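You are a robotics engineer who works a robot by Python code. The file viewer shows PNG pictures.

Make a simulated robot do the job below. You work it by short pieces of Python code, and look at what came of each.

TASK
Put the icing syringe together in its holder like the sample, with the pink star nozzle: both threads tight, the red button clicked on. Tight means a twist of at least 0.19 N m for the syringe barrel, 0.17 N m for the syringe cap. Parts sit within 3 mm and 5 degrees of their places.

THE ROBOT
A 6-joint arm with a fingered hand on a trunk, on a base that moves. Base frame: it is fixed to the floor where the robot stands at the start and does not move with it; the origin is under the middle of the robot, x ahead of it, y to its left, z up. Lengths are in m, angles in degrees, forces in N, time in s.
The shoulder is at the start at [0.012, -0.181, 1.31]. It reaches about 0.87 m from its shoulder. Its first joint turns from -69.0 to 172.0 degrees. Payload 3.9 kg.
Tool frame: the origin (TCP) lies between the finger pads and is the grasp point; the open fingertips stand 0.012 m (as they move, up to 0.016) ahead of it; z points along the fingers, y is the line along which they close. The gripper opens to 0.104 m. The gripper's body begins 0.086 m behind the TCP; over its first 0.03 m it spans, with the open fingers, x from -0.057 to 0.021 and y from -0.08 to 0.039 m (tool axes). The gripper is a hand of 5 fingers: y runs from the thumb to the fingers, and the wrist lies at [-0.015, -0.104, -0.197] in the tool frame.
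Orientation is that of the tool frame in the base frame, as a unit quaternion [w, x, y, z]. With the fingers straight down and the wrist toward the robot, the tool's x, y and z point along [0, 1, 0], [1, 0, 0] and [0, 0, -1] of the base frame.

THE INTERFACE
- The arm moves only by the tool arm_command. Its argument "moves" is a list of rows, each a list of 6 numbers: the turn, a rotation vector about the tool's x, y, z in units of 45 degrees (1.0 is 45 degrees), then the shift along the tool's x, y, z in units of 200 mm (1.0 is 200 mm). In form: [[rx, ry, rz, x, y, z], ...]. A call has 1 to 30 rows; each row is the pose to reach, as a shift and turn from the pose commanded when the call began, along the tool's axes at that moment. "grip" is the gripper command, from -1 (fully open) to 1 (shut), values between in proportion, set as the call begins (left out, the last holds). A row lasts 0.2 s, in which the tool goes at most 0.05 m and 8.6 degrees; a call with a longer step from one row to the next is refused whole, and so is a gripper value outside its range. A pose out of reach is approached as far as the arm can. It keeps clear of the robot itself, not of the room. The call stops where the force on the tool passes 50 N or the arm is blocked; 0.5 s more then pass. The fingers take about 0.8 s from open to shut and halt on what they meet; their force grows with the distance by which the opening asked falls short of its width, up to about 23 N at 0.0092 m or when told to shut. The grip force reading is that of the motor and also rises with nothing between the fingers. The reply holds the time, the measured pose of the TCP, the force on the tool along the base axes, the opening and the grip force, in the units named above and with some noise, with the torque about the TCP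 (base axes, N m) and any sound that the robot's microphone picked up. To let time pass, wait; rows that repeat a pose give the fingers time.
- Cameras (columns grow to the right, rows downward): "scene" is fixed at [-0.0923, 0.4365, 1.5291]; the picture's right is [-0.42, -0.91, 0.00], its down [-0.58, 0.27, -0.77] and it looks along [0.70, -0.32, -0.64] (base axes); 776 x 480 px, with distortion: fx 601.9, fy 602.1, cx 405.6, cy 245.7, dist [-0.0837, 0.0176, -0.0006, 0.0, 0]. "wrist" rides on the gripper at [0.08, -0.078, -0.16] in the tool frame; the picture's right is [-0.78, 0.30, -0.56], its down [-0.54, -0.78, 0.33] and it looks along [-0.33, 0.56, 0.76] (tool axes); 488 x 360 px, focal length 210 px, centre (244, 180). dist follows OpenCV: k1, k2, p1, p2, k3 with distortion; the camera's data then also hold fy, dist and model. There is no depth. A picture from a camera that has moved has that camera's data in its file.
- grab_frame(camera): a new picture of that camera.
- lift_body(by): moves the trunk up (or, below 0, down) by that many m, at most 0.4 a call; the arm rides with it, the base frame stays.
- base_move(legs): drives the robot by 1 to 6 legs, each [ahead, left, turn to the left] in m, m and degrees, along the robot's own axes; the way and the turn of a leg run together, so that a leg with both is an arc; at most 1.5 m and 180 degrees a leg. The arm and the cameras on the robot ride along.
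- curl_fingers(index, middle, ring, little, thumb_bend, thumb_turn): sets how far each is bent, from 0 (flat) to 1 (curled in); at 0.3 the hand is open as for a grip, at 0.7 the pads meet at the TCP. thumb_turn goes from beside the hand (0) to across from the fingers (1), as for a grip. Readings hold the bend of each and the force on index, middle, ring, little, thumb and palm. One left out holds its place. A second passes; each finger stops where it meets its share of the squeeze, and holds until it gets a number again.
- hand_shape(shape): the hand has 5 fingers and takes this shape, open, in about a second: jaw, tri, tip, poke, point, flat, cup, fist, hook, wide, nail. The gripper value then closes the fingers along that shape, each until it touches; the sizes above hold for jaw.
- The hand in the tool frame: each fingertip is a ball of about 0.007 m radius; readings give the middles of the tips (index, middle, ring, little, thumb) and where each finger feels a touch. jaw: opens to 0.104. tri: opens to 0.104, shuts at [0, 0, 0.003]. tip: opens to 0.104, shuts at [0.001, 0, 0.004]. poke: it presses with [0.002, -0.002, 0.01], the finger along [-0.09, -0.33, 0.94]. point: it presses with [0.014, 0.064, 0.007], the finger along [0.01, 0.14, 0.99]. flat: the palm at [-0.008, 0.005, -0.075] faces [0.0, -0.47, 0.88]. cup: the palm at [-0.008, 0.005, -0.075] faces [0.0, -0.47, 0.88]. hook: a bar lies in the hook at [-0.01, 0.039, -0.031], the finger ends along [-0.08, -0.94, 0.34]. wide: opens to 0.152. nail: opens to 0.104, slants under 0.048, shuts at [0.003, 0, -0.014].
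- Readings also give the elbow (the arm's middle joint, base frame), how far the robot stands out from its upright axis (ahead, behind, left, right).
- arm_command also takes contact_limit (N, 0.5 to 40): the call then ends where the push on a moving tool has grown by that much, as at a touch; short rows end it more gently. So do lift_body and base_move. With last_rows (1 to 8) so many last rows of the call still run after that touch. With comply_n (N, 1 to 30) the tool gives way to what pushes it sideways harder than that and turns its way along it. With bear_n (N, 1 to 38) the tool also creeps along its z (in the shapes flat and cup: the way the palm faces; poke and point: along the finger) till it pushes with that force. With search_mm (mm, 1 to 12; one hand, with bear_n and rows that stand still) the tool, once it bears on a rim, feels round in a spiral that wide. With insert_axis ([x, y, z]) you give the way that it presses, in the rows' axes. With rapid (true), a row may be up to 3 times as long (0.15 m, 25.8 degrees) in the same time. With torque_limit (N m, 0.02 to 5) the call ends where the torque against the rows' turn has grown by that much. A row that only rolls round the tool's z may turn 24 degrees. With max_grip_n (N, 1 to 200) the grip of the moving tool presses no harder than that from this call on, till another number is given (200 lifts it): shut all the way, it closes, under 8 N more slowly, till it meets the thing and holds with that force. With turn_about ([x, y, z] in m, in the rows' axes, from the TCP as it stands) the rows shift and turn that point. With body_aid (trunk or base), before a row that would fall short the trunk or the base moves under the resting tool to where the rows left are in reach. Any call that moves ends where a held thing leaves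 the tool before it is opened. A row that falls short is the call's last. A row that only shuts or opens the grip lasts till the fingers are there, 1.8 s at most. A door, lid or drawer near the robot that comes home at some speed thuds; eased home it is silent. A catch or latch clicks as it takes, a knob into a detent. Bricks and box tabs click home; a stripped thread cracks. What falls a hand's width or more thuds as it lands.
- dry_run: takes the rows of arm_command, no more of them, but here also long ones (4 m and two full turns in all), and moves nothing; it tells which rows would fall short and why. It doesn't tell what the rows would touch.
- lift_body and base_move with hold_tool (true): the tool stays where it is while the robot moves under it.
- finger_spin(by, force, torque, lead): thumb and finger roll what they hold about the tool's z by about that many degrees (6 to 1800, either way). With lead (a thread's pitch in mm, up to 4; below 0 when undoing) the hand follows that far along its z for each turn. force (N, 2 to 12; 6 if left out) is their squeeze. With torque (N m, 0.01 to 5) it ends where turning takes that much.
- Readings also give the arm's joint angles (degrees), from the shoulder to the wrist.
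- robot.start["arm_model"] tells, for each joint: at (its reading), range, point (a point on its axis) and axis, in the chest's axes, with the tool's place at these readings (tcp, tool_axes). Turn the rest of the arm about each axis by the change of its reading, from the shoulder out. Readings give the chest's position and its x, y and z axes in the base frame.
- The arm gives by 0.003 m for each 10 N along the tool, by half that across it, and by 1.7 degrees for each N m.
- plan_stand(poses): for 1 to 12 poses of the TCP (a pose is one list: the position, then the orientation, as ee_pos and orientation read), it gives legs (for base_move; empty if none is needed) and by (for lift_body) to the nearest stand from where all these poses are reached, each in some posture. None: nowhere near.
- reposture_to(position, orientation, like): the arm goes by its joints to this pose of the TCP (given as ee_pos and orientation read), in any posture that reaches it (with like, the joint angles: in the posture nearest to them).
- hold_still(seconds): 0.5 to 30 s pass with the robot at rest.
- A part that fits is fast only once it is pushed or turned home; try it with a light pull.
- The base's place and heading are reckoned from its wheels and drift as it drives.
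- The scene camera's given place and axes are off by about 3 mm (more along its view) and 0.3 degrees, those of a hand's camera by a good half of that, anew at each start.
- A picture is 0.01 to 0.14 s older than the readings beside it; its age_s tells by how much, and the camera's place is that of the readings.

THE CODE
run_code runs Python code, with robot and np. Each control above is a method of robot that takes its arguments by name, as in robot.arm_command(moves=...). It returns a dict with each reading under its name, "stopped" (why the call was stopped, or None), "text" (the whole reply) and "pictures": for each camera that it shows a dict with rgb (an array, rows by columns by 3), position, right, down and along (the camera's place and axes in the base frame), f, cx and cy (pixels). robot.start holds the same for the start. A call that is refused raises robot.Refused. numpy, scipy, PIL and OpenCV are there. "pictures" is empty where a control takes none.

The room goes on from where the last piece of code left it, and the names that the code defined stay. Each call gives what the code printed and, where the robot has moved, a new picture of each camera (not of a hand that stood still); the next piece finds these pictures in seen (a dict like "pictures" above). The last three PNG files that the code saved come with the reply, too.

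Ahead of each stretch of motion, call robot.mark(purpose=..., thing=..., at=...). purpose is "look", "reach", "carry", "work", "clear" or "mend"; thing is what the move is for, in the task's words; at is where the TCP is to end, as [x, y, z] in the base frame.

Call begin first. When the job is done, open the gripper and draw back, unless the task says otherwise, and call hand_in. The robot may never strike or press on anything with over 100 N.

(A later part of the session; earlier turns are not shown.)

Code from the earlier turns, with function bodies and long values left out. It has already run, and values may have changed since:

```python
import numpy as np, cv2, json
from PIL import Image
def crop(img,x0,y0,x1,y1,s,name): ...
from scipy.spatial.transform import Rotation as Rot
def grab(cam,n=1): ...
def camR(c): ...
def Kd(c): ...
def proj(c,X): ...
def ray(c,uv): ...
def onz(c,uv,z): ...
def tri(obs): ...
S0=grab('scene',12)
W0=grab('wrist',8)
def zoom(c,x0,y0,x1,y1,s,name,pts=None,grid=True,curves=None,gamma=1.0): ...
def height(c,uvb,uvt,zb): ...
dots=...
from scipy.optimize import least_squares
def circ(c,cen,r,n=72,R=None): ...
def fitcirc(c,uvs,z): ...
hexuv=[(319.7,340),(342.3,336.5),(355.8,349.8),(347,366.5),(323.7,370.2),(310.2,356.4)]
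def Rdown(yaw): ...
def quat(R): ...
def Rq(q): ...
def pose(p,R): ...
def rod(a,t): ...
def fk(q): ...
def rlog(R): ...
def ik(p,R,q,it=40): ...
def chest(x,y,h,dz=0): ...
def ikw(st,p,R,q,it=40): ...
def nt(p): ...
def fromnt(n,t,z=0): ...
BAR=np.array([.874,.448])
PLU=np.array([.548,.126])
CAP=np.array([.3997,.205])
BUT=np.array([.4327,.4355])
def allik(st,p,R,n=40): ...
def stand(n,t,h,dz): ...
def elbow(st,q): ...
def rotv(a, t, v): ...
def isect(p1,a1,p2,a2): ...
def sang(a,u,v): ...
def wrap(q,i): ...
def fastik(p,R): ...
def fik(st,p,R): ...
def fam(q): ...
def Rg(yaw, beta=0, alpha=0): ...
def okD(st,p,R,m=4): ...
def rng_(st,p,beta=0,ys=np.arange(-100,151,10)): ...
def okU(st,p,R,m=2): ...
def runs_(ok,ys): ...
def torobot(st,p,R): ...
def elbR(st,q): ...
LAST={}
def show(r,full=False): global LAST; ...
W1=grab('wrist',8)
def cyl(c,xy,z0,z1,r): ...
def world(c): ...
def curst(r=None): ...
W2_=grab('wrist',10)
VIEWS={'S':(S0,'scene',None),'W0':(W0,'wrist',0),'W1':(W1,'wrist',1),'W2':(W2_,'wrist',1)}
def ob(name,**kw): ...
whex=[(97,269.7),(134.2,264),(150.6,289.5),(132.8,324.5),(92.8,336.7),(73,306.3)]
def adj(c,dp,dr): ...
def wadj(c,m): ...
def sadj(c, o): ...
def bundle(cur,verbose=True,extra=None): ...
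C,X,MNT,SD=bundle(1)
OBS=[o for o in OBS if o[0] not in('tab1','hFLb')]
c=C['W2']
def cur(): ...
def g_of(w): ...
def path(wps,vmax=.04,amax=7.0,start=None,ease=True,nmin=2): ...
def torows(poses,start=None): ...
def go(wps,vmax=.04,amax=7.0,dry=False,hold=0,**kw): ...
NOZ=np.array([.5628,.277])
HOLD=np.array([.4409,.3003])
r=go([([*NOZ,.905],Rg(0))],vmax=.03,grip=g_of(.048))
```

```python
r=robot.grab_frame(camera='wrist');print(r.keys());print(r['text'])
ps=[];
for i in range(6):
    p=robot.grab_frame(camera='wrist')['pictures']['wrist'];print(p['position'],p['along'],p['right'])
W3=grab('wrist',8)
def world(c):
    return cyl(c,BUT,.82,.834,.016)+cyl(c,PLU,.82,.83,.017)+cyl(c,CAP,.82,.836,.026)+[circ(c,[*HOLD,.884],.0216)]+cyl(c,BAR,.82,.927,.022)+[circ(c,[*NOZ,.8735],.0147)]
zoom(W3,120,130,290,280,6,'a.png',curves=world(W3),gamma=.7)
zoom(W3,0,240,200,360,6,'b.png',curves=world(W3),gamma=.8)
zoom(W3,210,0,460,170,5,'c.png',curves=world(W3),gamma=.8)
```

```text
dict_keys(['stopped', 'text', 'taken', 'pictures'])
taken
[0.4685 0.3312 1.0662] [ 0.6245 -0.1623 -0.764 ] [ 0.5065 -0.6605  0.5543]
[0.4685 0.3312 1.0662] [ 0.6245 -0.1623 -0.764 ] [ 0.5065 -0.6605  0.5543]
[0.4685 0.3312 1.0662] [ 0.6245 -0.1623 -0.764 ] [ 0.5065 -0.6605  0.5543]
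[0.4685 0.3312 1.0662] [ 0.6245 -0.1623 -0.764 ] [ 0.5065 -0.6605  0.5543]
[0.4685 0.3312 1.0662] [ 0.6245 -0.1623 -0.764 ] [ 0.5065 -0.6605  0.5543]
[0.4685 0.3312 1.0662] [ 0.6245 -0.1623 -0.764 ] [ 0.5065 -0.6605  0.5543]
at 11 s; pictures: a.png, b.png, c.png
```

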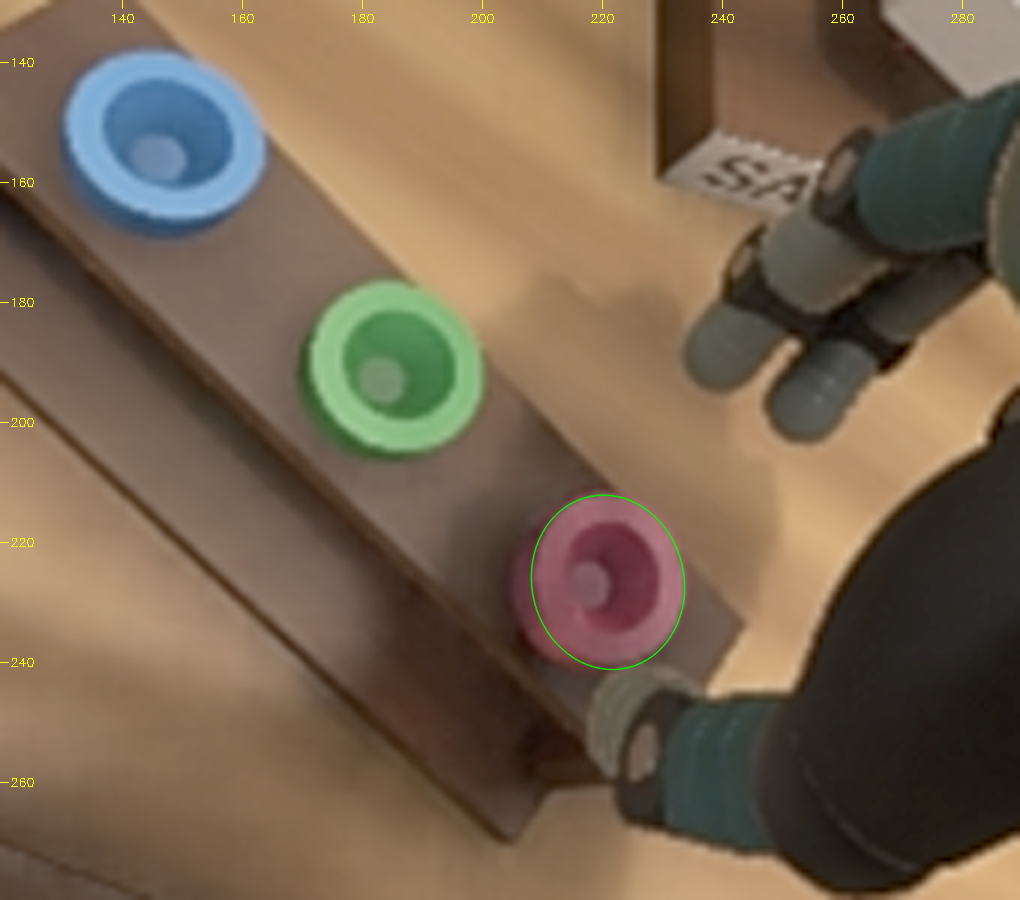

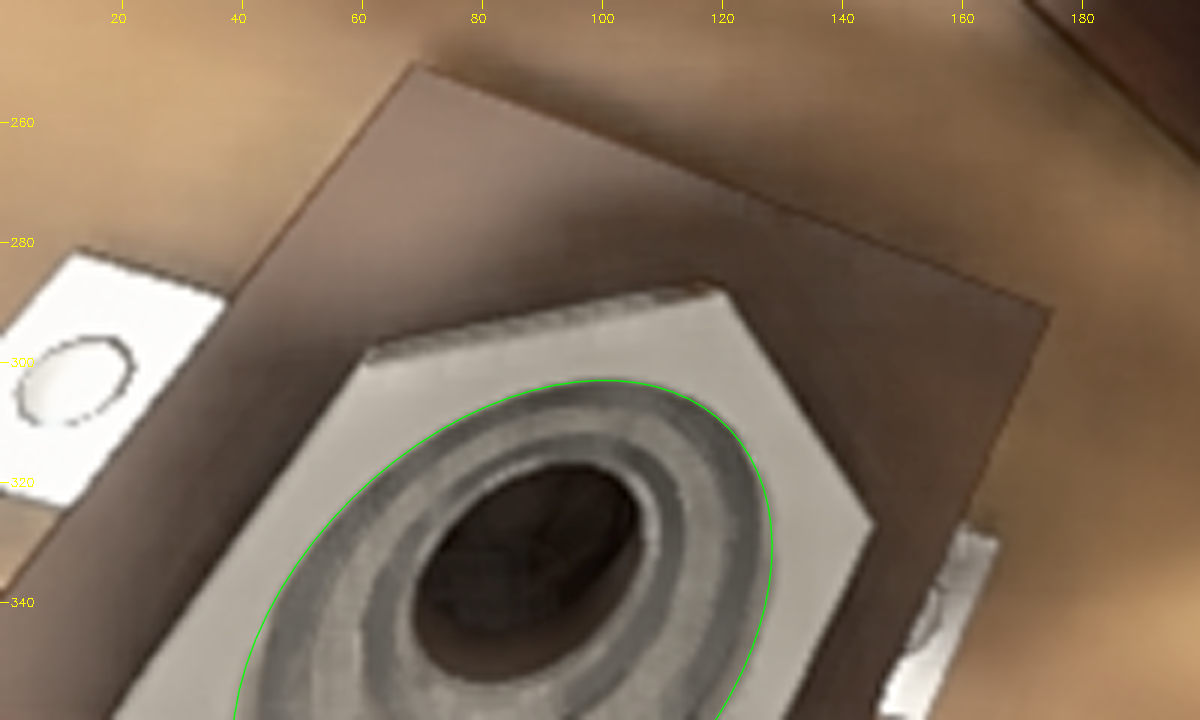

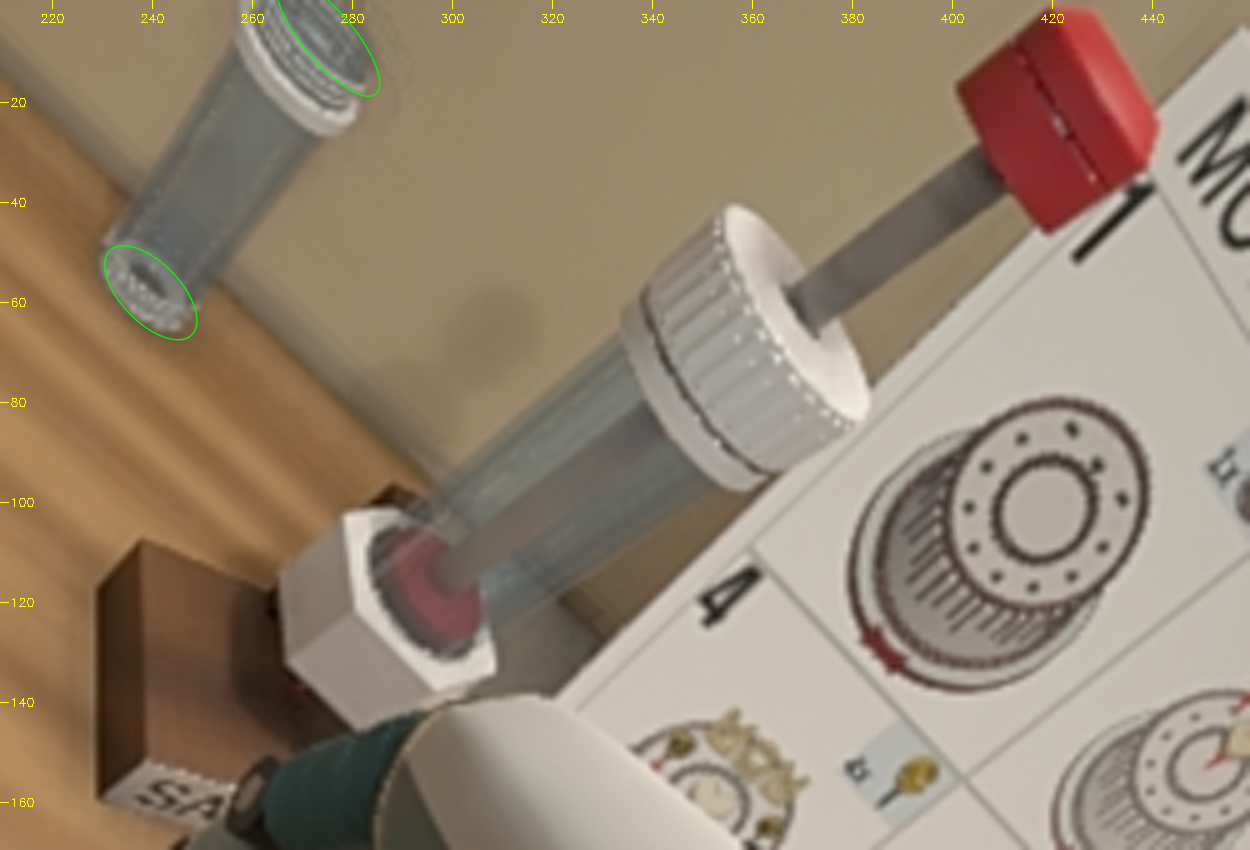

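```python
VIEWS['W3']=(W3,'wrist',1)
ob('noz',W3=(221.5,225.7));ob('green',W3=(185.9,190.4));ob('blue',W3=(147.4,151.7));ob('hBL',W3=(68.7,249.8));ob('hBR',W3=(175.3,291.5))
ob('hex0',W3=(120.3,288.2));ob('hex1',W3=(145.3,327));ob('hex5',W3=(60.7,300.3));ob('rk1',W3=(244,233.7));ob('barhole',W3=(238.7,56));ob('sampcap',W3=(370.3,61.5));ob('sampc1',W3=(238,107.3));ob('sampc2',W3=(229.3,159.5))
C,X,MNT,SD=bundle(1)
for k in X:
    if not k.startswith(('dot','hex')):print(k,X[k],SD[k]*1e3)
print('hex',np.mean([X['hex%d'%i] for i in range(6)],0))
p,R=cur();tips=np.array(LAST['fingertips'])@R.T+p
def ball(c,P,r):
    v=P-np.array(c['position']);v/=np.linalg.norm(v);a=np.cross(v,[0,0,1]);a/=np.linalg.norm(a);b=np.cross(v,a)
    return circ(c,P,r,R=np.c_[a,b,v])
zoom(W3,200,160,290,280,9,'a.png',curves=[ball(W3,t,.007) for t in tips],gamma=.7)
print(R.T@(W3['position']-p),camR(W3)@R)
```

```text
mount mm [ 0.0252 -0.2724  0.4673] deg [-0.0345  0.1329  0.0202] sd [1.3244 1.3554 1.4479] [0.115  0.1458 0.1285]
scene mm [-1.6143 -1.0169  0.9134] deg [-0.0677 -0.0127  0.138 ] odo [[ 0.     -0.      0.    ]
 [ 0.3244 -0.4251 -0.123 ]]
big res [('hex5', 'W2', array([ 1., -0.])), ('sampc1', 'W2', array([-0.2, -0.6]))]
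barhole [0.8708 0.4495 0.8237] [4.0629 2.1286 3.2654]
blue [0.5611 0.3776 0.8761] [1.6607 1.5008 2.2031]
button [0.4326 0.4354 0.832 ] [3.0664 1.6016 4.5765]
green [0.5616 0.3275 0.8758] [1.6917 1.427  2.4084]
hBL [0.4697 0.3526 0.8672] [1.445  1.4105 2.0033]
hBR [0.4939 0.2721 0.8689] [1.4166 1.3666 2.1493]
hFL [0.3893 0.3282 0.8681] [1.4227 1.3704 1.9953]
hFR [0.4133 0.2479 0.8684] [1.3716 1.3378 2.0832]
noz [0.5631 0.2771 0.8745] [1.6894 1.4292 2.4651]
pist [0.549  0.1259 0.8298] [2.8132 1.8649 2.7737]
rk1 [0.5806 0.2479 0.8653] [1.7614 1.4886 2.5205]
rk2 [0.5459 0.2478 0.8632] [1.6624 1.4466 2.4655]
rk3 [0.5793 0.4074 0.864 ] [1.827  1.5708 2.3243]
sampc1 [0.7354 0.366  0.8489] [3.9235 1.7152 3.6238]
sampc2 [0.6738 0.3165 0.8225] [3.2005 1.5958 3.7208]
sampcap [0.7376 0.2995 1.0144] [2.2524 1.6053 1.8791]
hex [0.4415 0.3002 0.8849]
[ 0.0791 -0.0776 -0.1605] [[-0.7765  0.2976 -0.5554]
 [-0.5353 -0.7766  0.3323]
 [-0.3325  0.5553  0.7623]]
at 11 s; pictures: a.png
```

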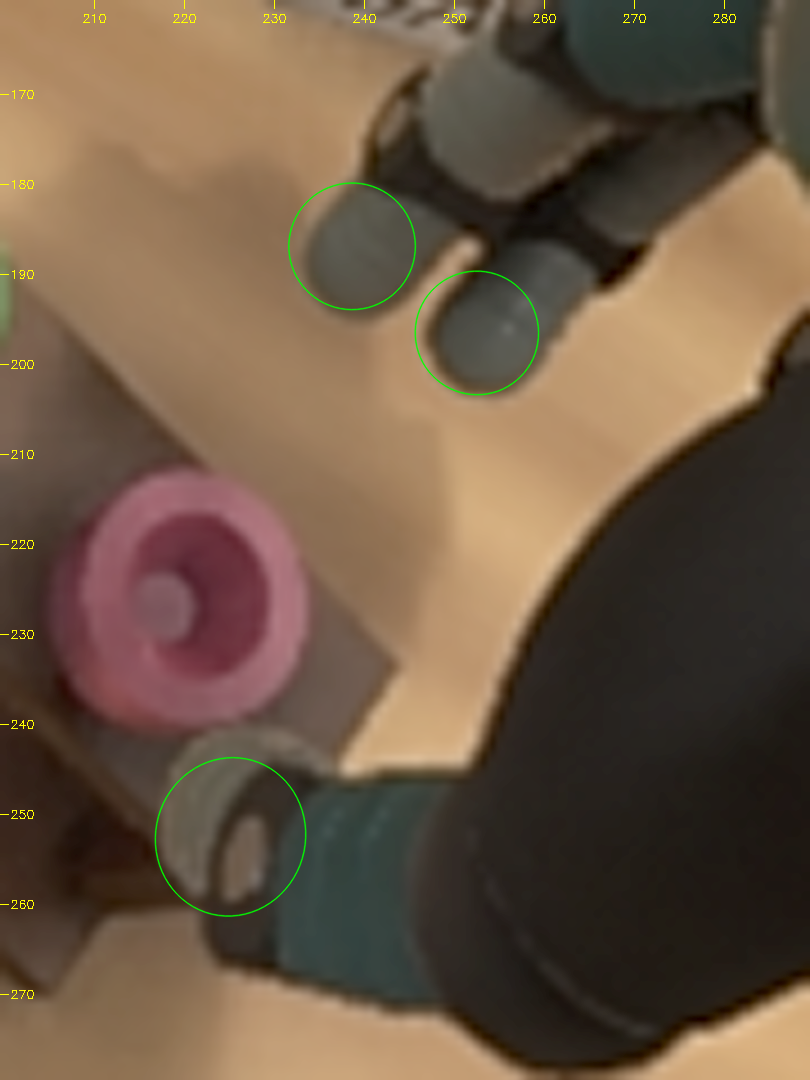

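```python
NOZ=np.array([.5630,.2771]);HOLD=np.array([.4412,.3003])
Rn=Rg(-12)
pn=np.array([*NOZ,.8755])-Rn@np.array([.001,.001,0])
robot.mark(purpose='reach',thing='pink star nozzle',at=pn.tolist())
r=go([(pn,Rn)],vmax=.012,amax=5,contact_limit=4);print(pn)
```

```text
{'time_s': 12.8, 'stopped': None, 'ee_pos': [0.5616, 0.2755, 0.8743], 'orientation': [0.002, 0.678, 0.735, -0.001], 'force': [-0.3, -0.2, -0.1], 'wrist_torque': [-0.01, 0.0, -0.01], 'opening': 0.0481, 'grasp_force': 0.0, 'finger forces': [0.0, 0.0, 0.1, 0.0, 0.0, 0.0], 'joint angles': [22.6, 16.2, 0.0, 77.1, -8.6, -70.9, 40.6], 'robot x, y, heading': [-0.1141, 0.1674, 46.7], 'trunk travel left (down, up)': [-0.412, 0.045]}
[0.5621 0.276  0.8755]
at 13 s; pictures: scene, wrist
```

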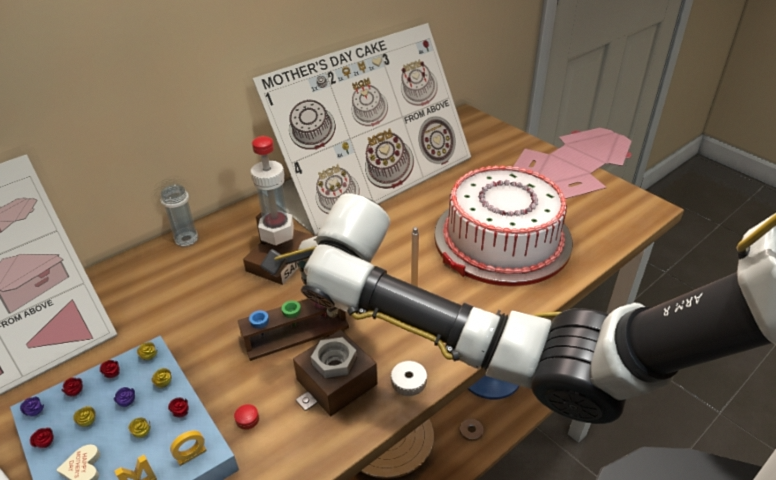

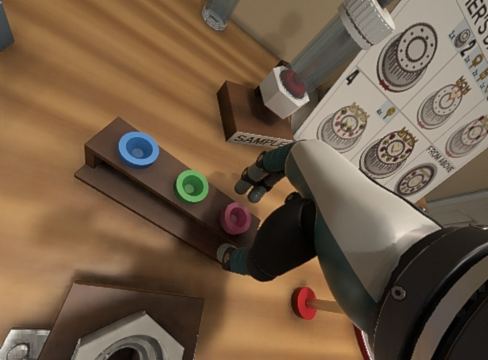

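```python
W4=grab('wrist',6)
Z6=[0.,0,0,0,0,0]
robot.mark(purpose='reach',thing='pink star nozzle',at=pn.tolist())
r=robot.arm_command(moves=[Z6],grip=1,max_grip_n=7);show(r,True)
W5=grab('wrist',6)
a=zoom(W4,200,170,280,280,7,'a.png',curves=world(W4),gamma=.7);b=zoom(W5,200,170,280,280,7,'a.png',curves=world(W5),gamma=.7)
Image.fromarray(np.hstack([a,b])).save('a.png')
```

```text
time_s: 14.4
ee_pos: [0.562, 0.2757, 0.8746]
orientation: [0.003, 0.678, 0.735, -0.001]
force: [0.2, -0.3, 1.5]
mean force: [0.29, 0.05, 0.34]
wrist_torque: [0.03, 0.01, 0.02]
opening: 0.0239
grasp_force: 7.2
shape: tri
bend: [0.62, 0.62, 0.97, 0.98, 0.6, 1.0]
finger forces: [2.5, 3.3, 0.0, 0.0, 5.9, 0.0]
fingertips: [[0.0091, 0.0167, 0.0044], [-0.0091, 0.0179, 0.0032], [-0.0247, -0.007, -0.0585], [-0.0358, -0.0078, -0.0641], [0.0001, -0.0207, 0.0027]]
touch: [[0.0072, 0.013, 0.004], [-0.0048, 0.014, 0.0112], -, -, [0.0016, -0.015, 0.003]]
joint angles: [22.6, 16.2, 0.0, 77.0, -8.6, -70.8, 40.6]
elbow: [0.1937, 0.0978, 1.0266]
joints allow a turn about the tool's z of: [80.0, -100.0]
trunk travel left (down, up): [-0.412, 0.045]
robot x, y, heading: [-0.1141, 0.1674, 46.7]
stands out: [0.588, 0.322, 0.286, 0.481]
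chest position: [-0.1312, 0.1435, 1.3083]
chest axes: [[0.6827, 0.7306, -0.0073], [-0.7306, 0.6828, 0.0028], [0.007, 0.0035, 1.0]]
at 14 s; pictures: scene, wrist, a.png
```

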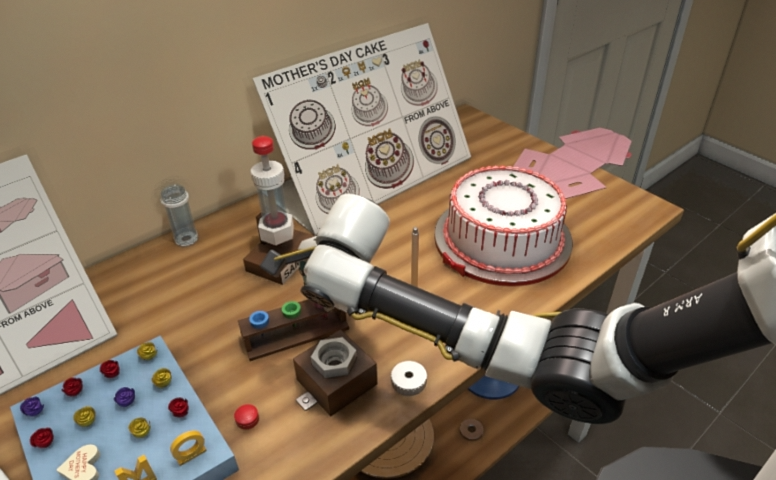

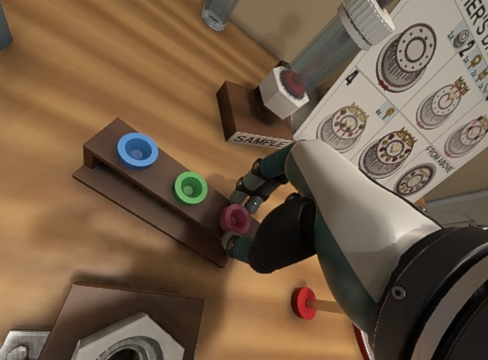

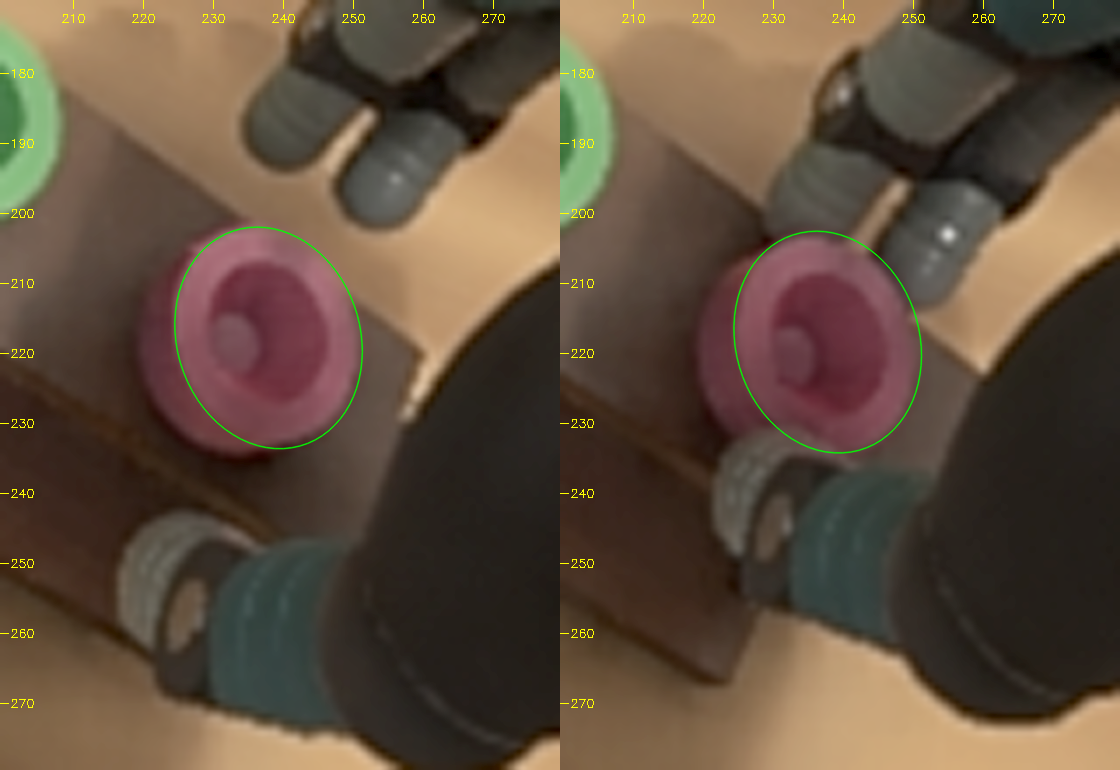

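```python
p,R=cur()
robot.mark(purpose='carry',thing='pink star nozzle',at=[*HOLD.tolist(),0.893])
Rh=Rg(0)
up=[(p+[0,0,z],R) for z in (.004,.010,.019,.031,.046)]
rest=path([(p+[-.012,.002,.064],R),([HOLD[0]+.02,HOLD[1]-.004,.942],Rh),([*HOLD,.935],Rh)],vmax=.028,amax=5,start=up[-1])
r=robot.arm_command(moves=torows(up+rest));show(r);print(r['fingertips'],r.get('touch'))
```

```text
{'time_s': 17.8, 'stopped': None, 'ee_pos': [0.4396, 0.2972, 0.9358], 'orientation': [-0.004, 0.598, 0.802, 0.001], 'force': [0.0, -0.9, 0.9], 'wrist_torque': [0.01, -0.01, -0.02], 'opening': 0.0228, 'grasp_force': 7.1, 'finger forces': [4.5, 2.3, 0.1, 0.1, 6.5, 0.0], 'joint angles': [11.7, 7.5, 0.0, 108.2, -10.5, -87.3, 28.6], 'robot x, y, heading': [-0.1141, 0.1674, 46.7], 'trunk travel left (down, up)': [-0.412, 0.045]}
[[0.0091, 0.0167, 0.0044], [-0.0079, 0.0163, 0.0032], [-0.0251, -0.0049, -0.0652], [-0.0369, -0.0052, -0.0702], [0.0006, -0.0201, 0.0031]] [[0.0063, 0.0135, 0.004], [-0.0049, 0.012, 0.0036], None, None, [0.0007, -0.0142, 0.0033]]
at 18 s; pictures: scene, wrist
```

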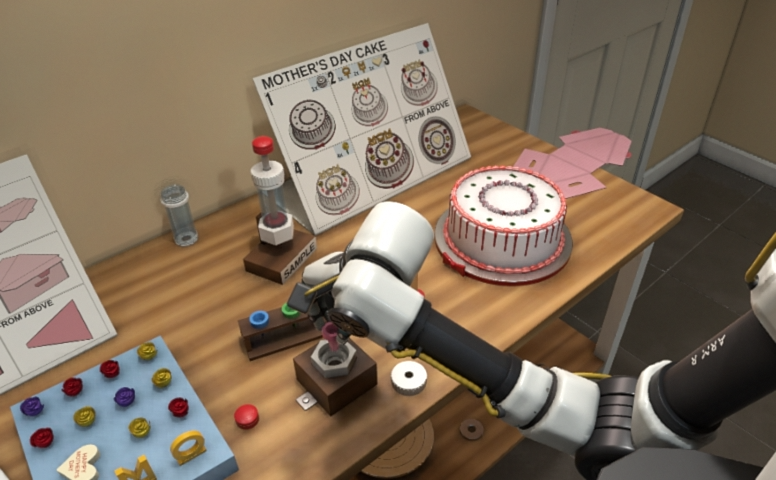

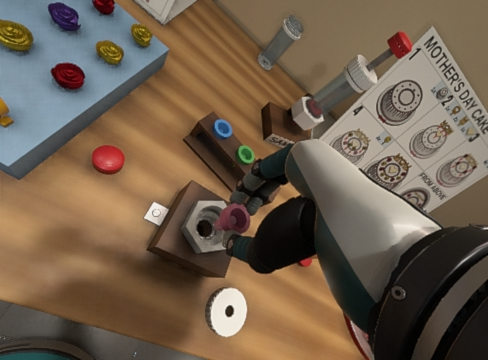

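```python
W6=grab('wrist',8);S6=grab('scene',8)
p,R=cur()
nzt=np.array([0.0008,-0.0003,0.0008])
def held(c,off,zs,rs): return [circ(c,p+R@(off+np.array([0,0,z])),rr,R=R) for z,rr in zip(zs,rs)]
zoom(W6,170,180,270,270,10,'a.png',curves=world(W6)+held(W6,nzt,[0,.009,.04],[.0147,.0147,.004]),gamma=.7)
zoom(S6,300,300,370,385,10,'b.png',curves=[circ(C['S'],[*HOLD,.8845],.0216)]+held(C['S'],nzt,[0,.009,.04],[.0147,.0147,.004]),gamma=.7)
zoom(W6,170,180,270,270,10,'c.png',gamma=.7)
```

```text
at 18 s; pictures: a.png, b.png, c.png
```

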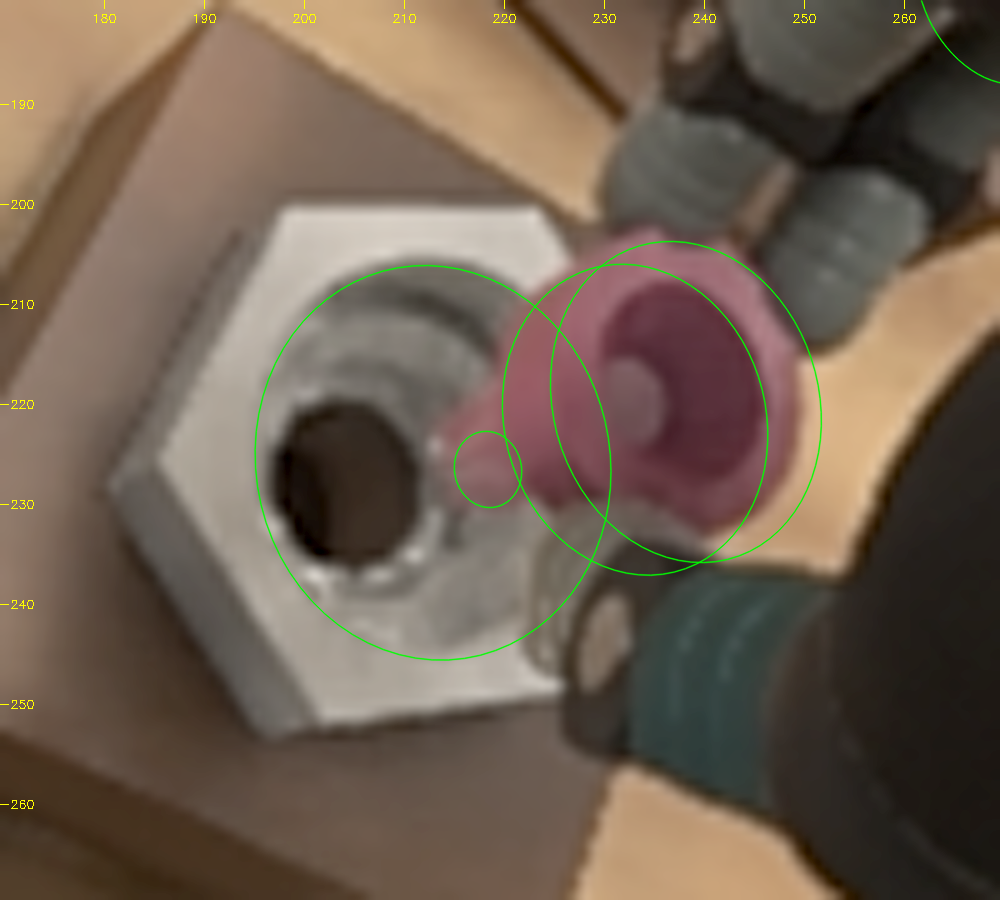

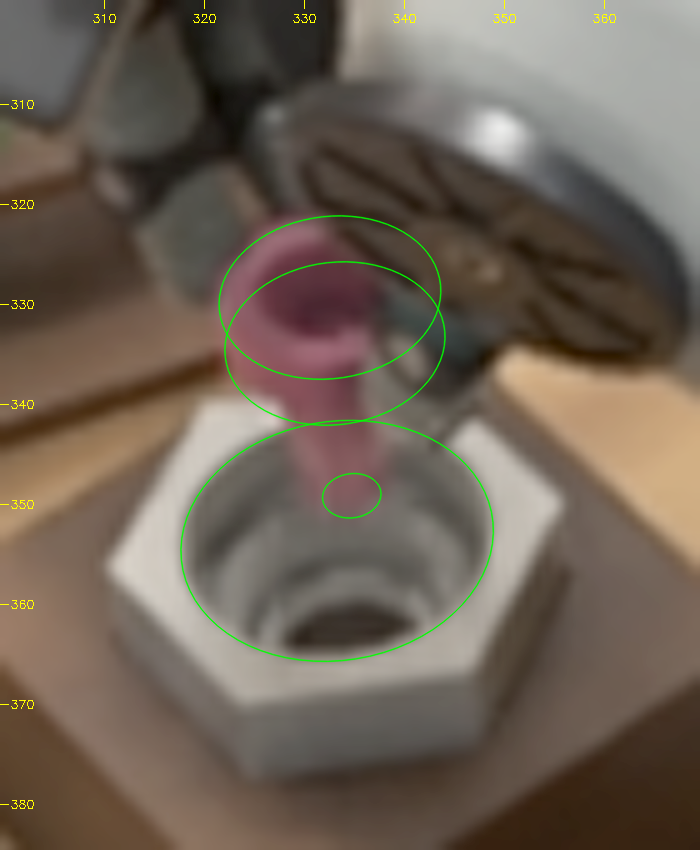

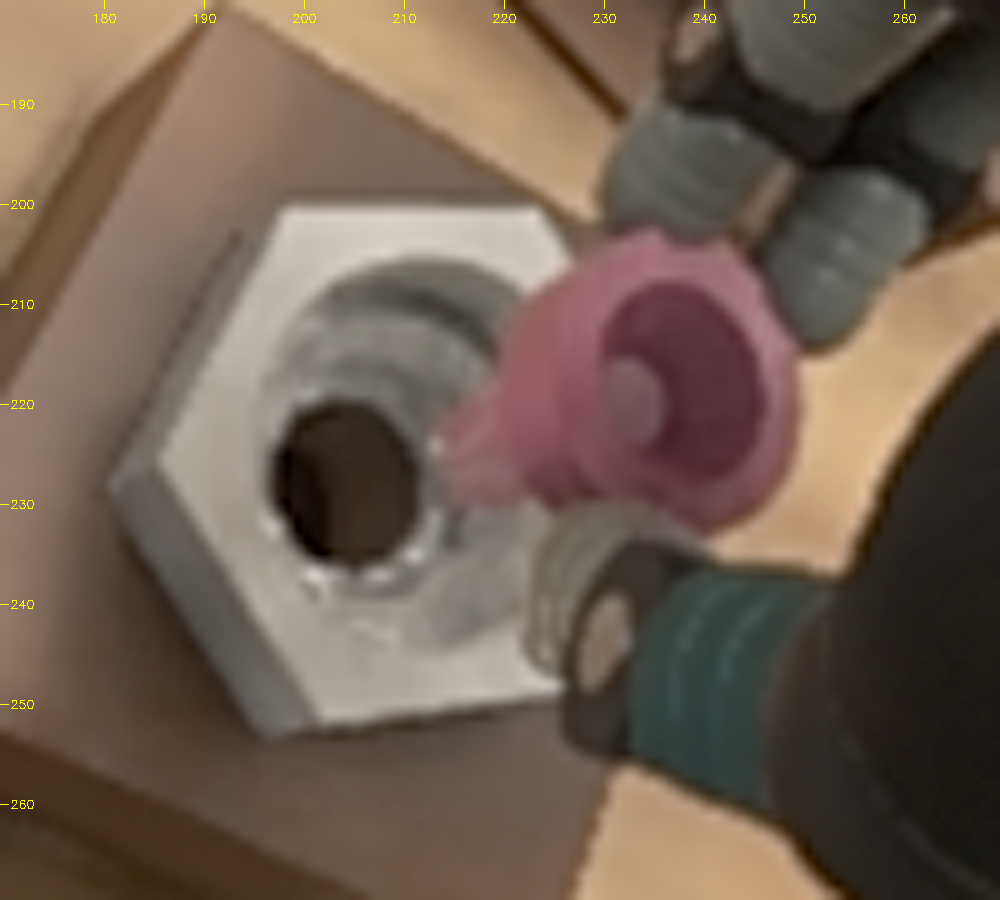

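```python
def ontool(c,uv,zt,p,R):
    v=R.T@ray(c,uv);o=R.T@(np.array(c['position'])-p);return o+v*(zt-o[2])/v[2]
nzt=ontool(W6,(237.4,217.8),0.0008,p,R);print(nzt)
VIEWS['W6']=(W6,'wrist',1)
ob('hex5',W6=(197.8,200.3));ob('hex0',W6=(223.5,200.2));ob('hex4',W6=(185.2,225.7));ob('hex3',W6=(201.5,252.2));ob('hBL',W6=(191.8,178.8))
C,X,MNT,SD=bundle(1)
print(np.mean([X['hex%d'%i] for i in range(6)],0), fitcirc(W6,[(197.8,200.3),(223.5,200.2),(185.2,225.7),(201.5,252.2)],.8845))
tgt=np.array([*HOLD,.8965]);tgt[:2]-=(Rh@np.array([nzt[0],nzt[1],0]))[:2]
robot.mark(purpose='carry',thing='pink star nozzle',at=tgt.tolist())
r=go([(tgt+[0,0,.022],Rh),(tgt,Rh)],vmax=.006,contact_limit=2.5);print(tgt,r['fingertips'],r.get('touch'))
```

```text
[0.0025 0.0003 0.0008]
mount mm [ 0.4327 -0.2376  0.6696] deg [-0.0703  0.1909  0.0887] sd [1.3829 1.3522 1.5246] [0.1203 0.1526 0.134 ]
scene mm [-1.2717 -0.9097  0.6081] deg [-0.0701 -0.0508  0.0838] odo [[-0.     -0.     -0.    ]
 [ 0.3453 -0.6998 -0.0561]]
big res [('hex5', 'W2', array([ 0.9, -0. ])), ('sampc1', 'W2', array([-0.2, -0.6])), ('hBL', 'W6', array([-0.4,  0.6]))]
[0.442  0.3001 0.885 ] (array([0.4415, 0.301 , 0.8845]), np.float64(0.03193416134570736), np.float64(7.454046003844278e-05))
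{'time_s': 20.2, 'stopped': None, 'ee_pos': [0.4415, 0.2993, 0.8949], 'orientation': [0.001, 0.597, 0.802, 0.001], 'force': [0.7, 0.6, 0.7], 'wrist_torque': [-0.02, -0.03, 0.02], 'opening': 0.0228, 'grasp_force': 6.8, 'finger forces': [4.5, 2.3, 0.0, 0.1, 6.6, 0.0], 'joint angles': [9.4, 6.6, 0.0, 103.0, -12.0, -79.6, 30.0], 'robot x, y, heading': [-0.1141, 0.1674, 46.7], 'trunk travel left (down, up)': [-0.412, 0.045]}
[0.4416 0.2978 0.8965] [[0.0091, 0.0167, 0.0044], [-0.0079, 0.0163, 0.0032], [-0.0251, -0.0049, -0.0652], [-0.0369, -0.0052, -0.0702], [0.0006, -0.0201, 0.0031]] [[0.0065, 0.0127, 0.0038], [-0.0054, 0.0119, 0.0034], None, None, [0.0019, -0.0136, 0.0026]]
at 20 s; pictures: scene, wrist
```

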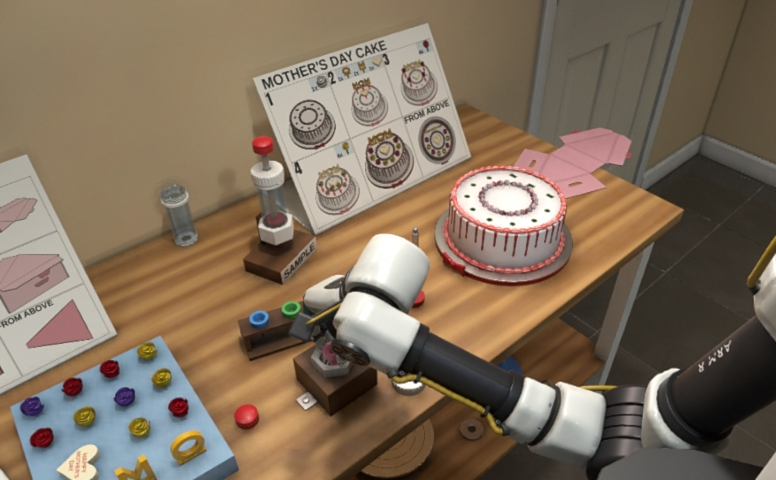

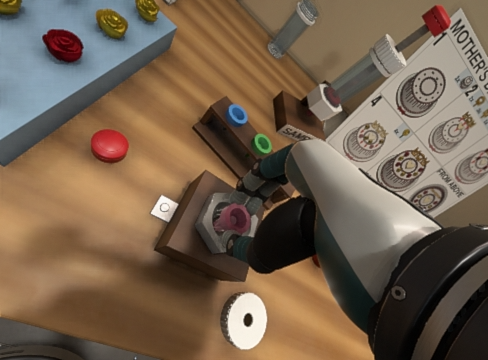

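```python
W7=grab('wrist',6)
p,R=cur()
robot.mark(purpose='clear',thing='pink star nozzle',at=(p+[0.01,0,.07]).tolist())
ps=[(p+[0,-.0005,0.0005],R),(p+[0,-.0005,.001],R),(p+[0,0,.002],R)]
ps+=path([(p+[0.004,0,.04],R),(p+[0.02,0.004,.075],R)],vmax=.025,start=ps[-1])
r=robot.arm_command(moves=torows(ps),grip=g_of(.04));show(r);print([l for l in r['text'].split('\n') if 'sound' in l])
W8=grab('wrist',8);S8=grab('scene',8)
zoom(W7,180,175,280,275,8,'a.png',curves=world(W7),gamma=.7)
zoom(W8,140,200,240,300,9,'b.png',gamma=.7)
zoom(S8,300,320,370,385,12,'c.png',gamma=.7)
```

```text
{'time_s': 22.9, 'stopped': None, 'ee_pos': [0.4632, 0.3028, 0.9707], 'orientation': [-0.001, 0.599, 0.801, 0.001], 'force': [0.1, 0.2, 1.1], 'wrist_torque': [0.01, 0.0, -0.02], 'opening': 0.0396, 'grasp_force': 0.1, 'finger forces': [0.0, 0.0, 0.1, 0.0, 0.0, 0.1], 'joint angles': [17.6, 9.6, 0.0, 107.1, -8.6, -91.7, 27.4], 'robot x, y, heading': [-0.1141, 0.1674, 46.7], 'trunk travel left (down, up)': [-0.412, 0.045]}
[]
at 23 s; pictures: scene, wrist, a.png, b.png, c.png
```

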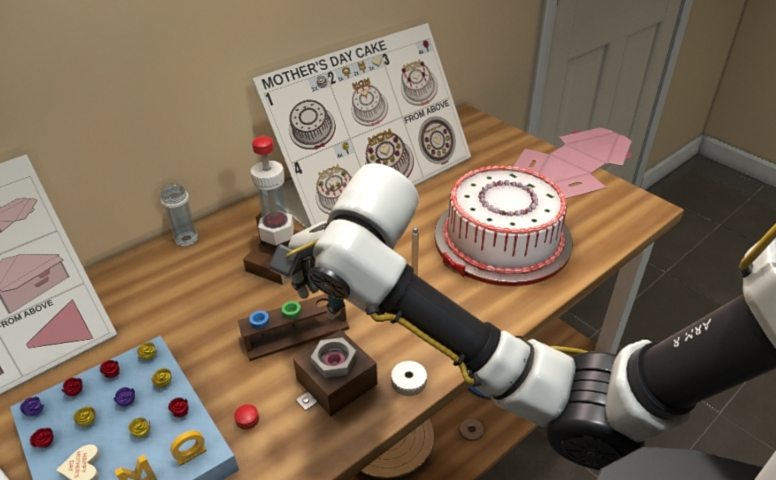

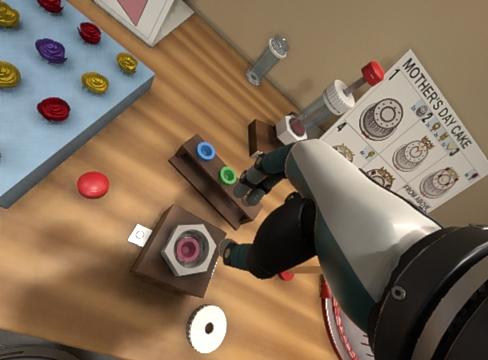

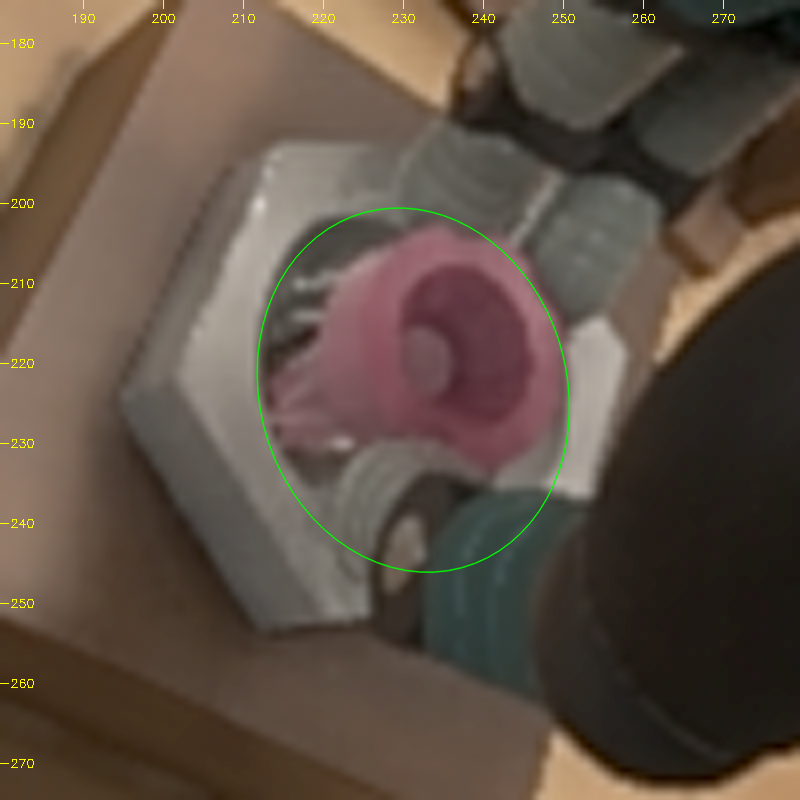

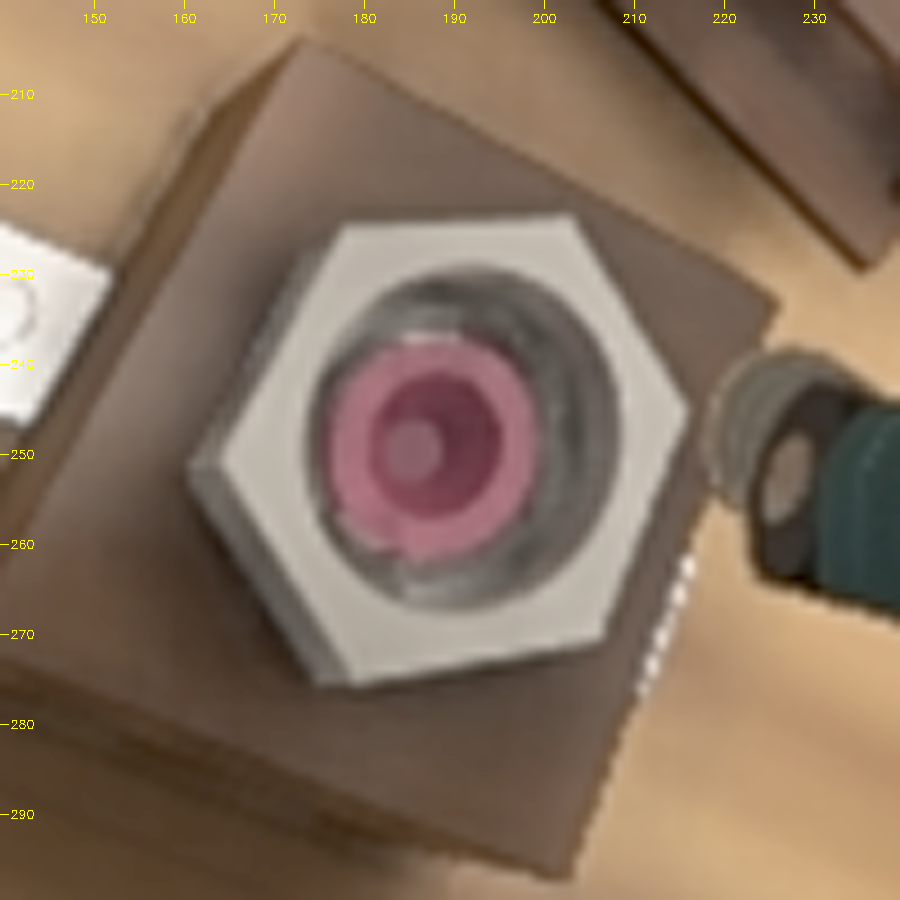

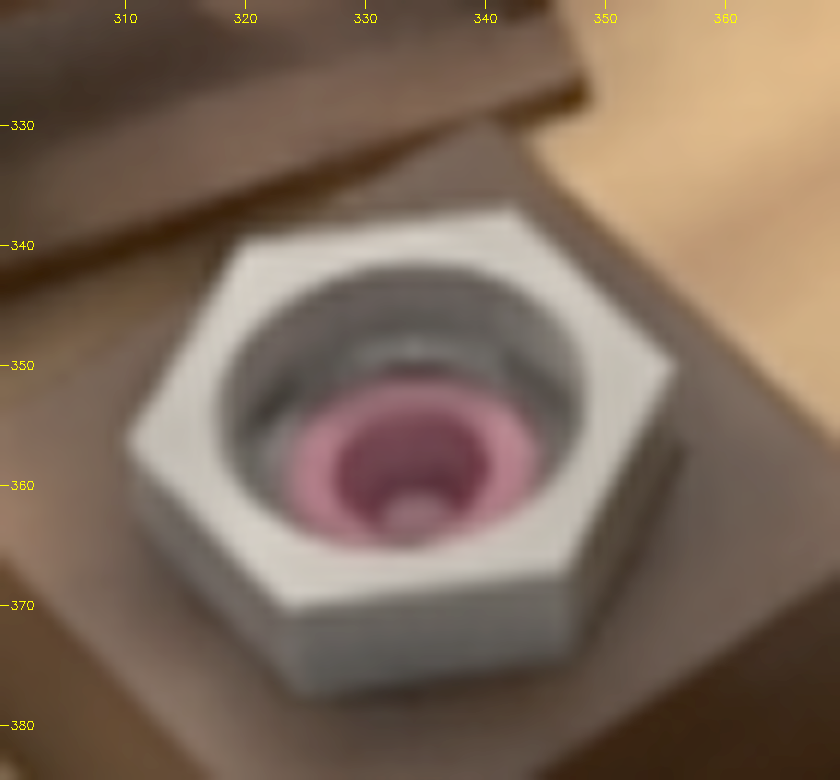

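```python
VIEWS['W8']=(W8,'wrist',1);VIEWS['W7']=(W7,'wrist',1);VIEWS['W4']=(W4,'wrist',1)
ob('hex5',W8=(177.7,224.2),W7=(213.3,192.3));ob('hex0',W8=(203,223.2));ob('hex1',W8=(216.1,245));ob('hex2',W8=(206.7,270.7));ob('hex3',W8=(178.6,275.6));ob('hex4',W8=(163.8,251.2),W7=(201.3,221.5))
ob('hBL',W8=(173.2,203.6));ob('hBR',W8=(226.2,233));ob('hFR',W8=(203,297.7))
ob('noz2',S=(333.8,358.6),W8=(187.8,249))
OBS=[o for o in OBS if not(o[0]=='hex5' and o[1]=='W2')]
C,X,MNT,SD=bundle(1)
print('hex',np.mean([X['hex%d'%i] for i in range(6)],0),'noz',X['noz2'])
def barrel(c,xy,z0=.82): return [circ(c,[*xy,z0],.0205),circ(c,[*xy,z0+.091],.025),circ(c,[*xy,z0+.095],.025),circ(c,[*xy,z0+.107],.0215)]
BAR=np.array([.873,.449])
ims=[]
for k in ('S','W2','W6','W8','W7'):
    c=C[k];u,v=proj(c,[*BAR,.872])[0]
    v=max(v,40)
    a=zoom(c,u-34,v-40,u+34,v+40,7,'a.png',curves=barrel(c,BAR),gamma=.9);b=zoom(c,u-34,v-40,u+34,v+40,7,'a.png',gamma=.9)
    ims.append(np.vstack([a,b]))
Image.fromarray(np.hstack(ims[:3])).save('a.png');Image.fromarray(np.hstack(ims[3:])).save('b.png')
```

```text
mount mm [0.7806 0.0956 0.4726] deg [-0.0605  0.2375  0.1631] sd [1.5011 1.3387 1.4389] [0.1186 0.1554 0.1448]
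scene mm [-0.3637 -1.0749  0.1928] deg [-0.0822 -0.0687  0.03  ] odo [[ 0.     -0.     -0.    ]
 [ 0.1257 -1.0381 -0.029 ]]
big res [('hex5', 'W3', array([-0.2, -0.7])), ('hBL', 'W6', array([-0.3,  0.7])), ('hex5', 'W8', array([-0.1,  0.7])), ('hex5', 'W7', array([1. , 0.1])), ('hex3', 'W8', array([0.7, 0.1])), ('hFR', 'W8', array([-0.8,  0.2]))]
hex [0.4422 0.2999 0.8859] noz [0.441  0.3003 0.8756]
at 23 s; pictures: a.png, b.png
```

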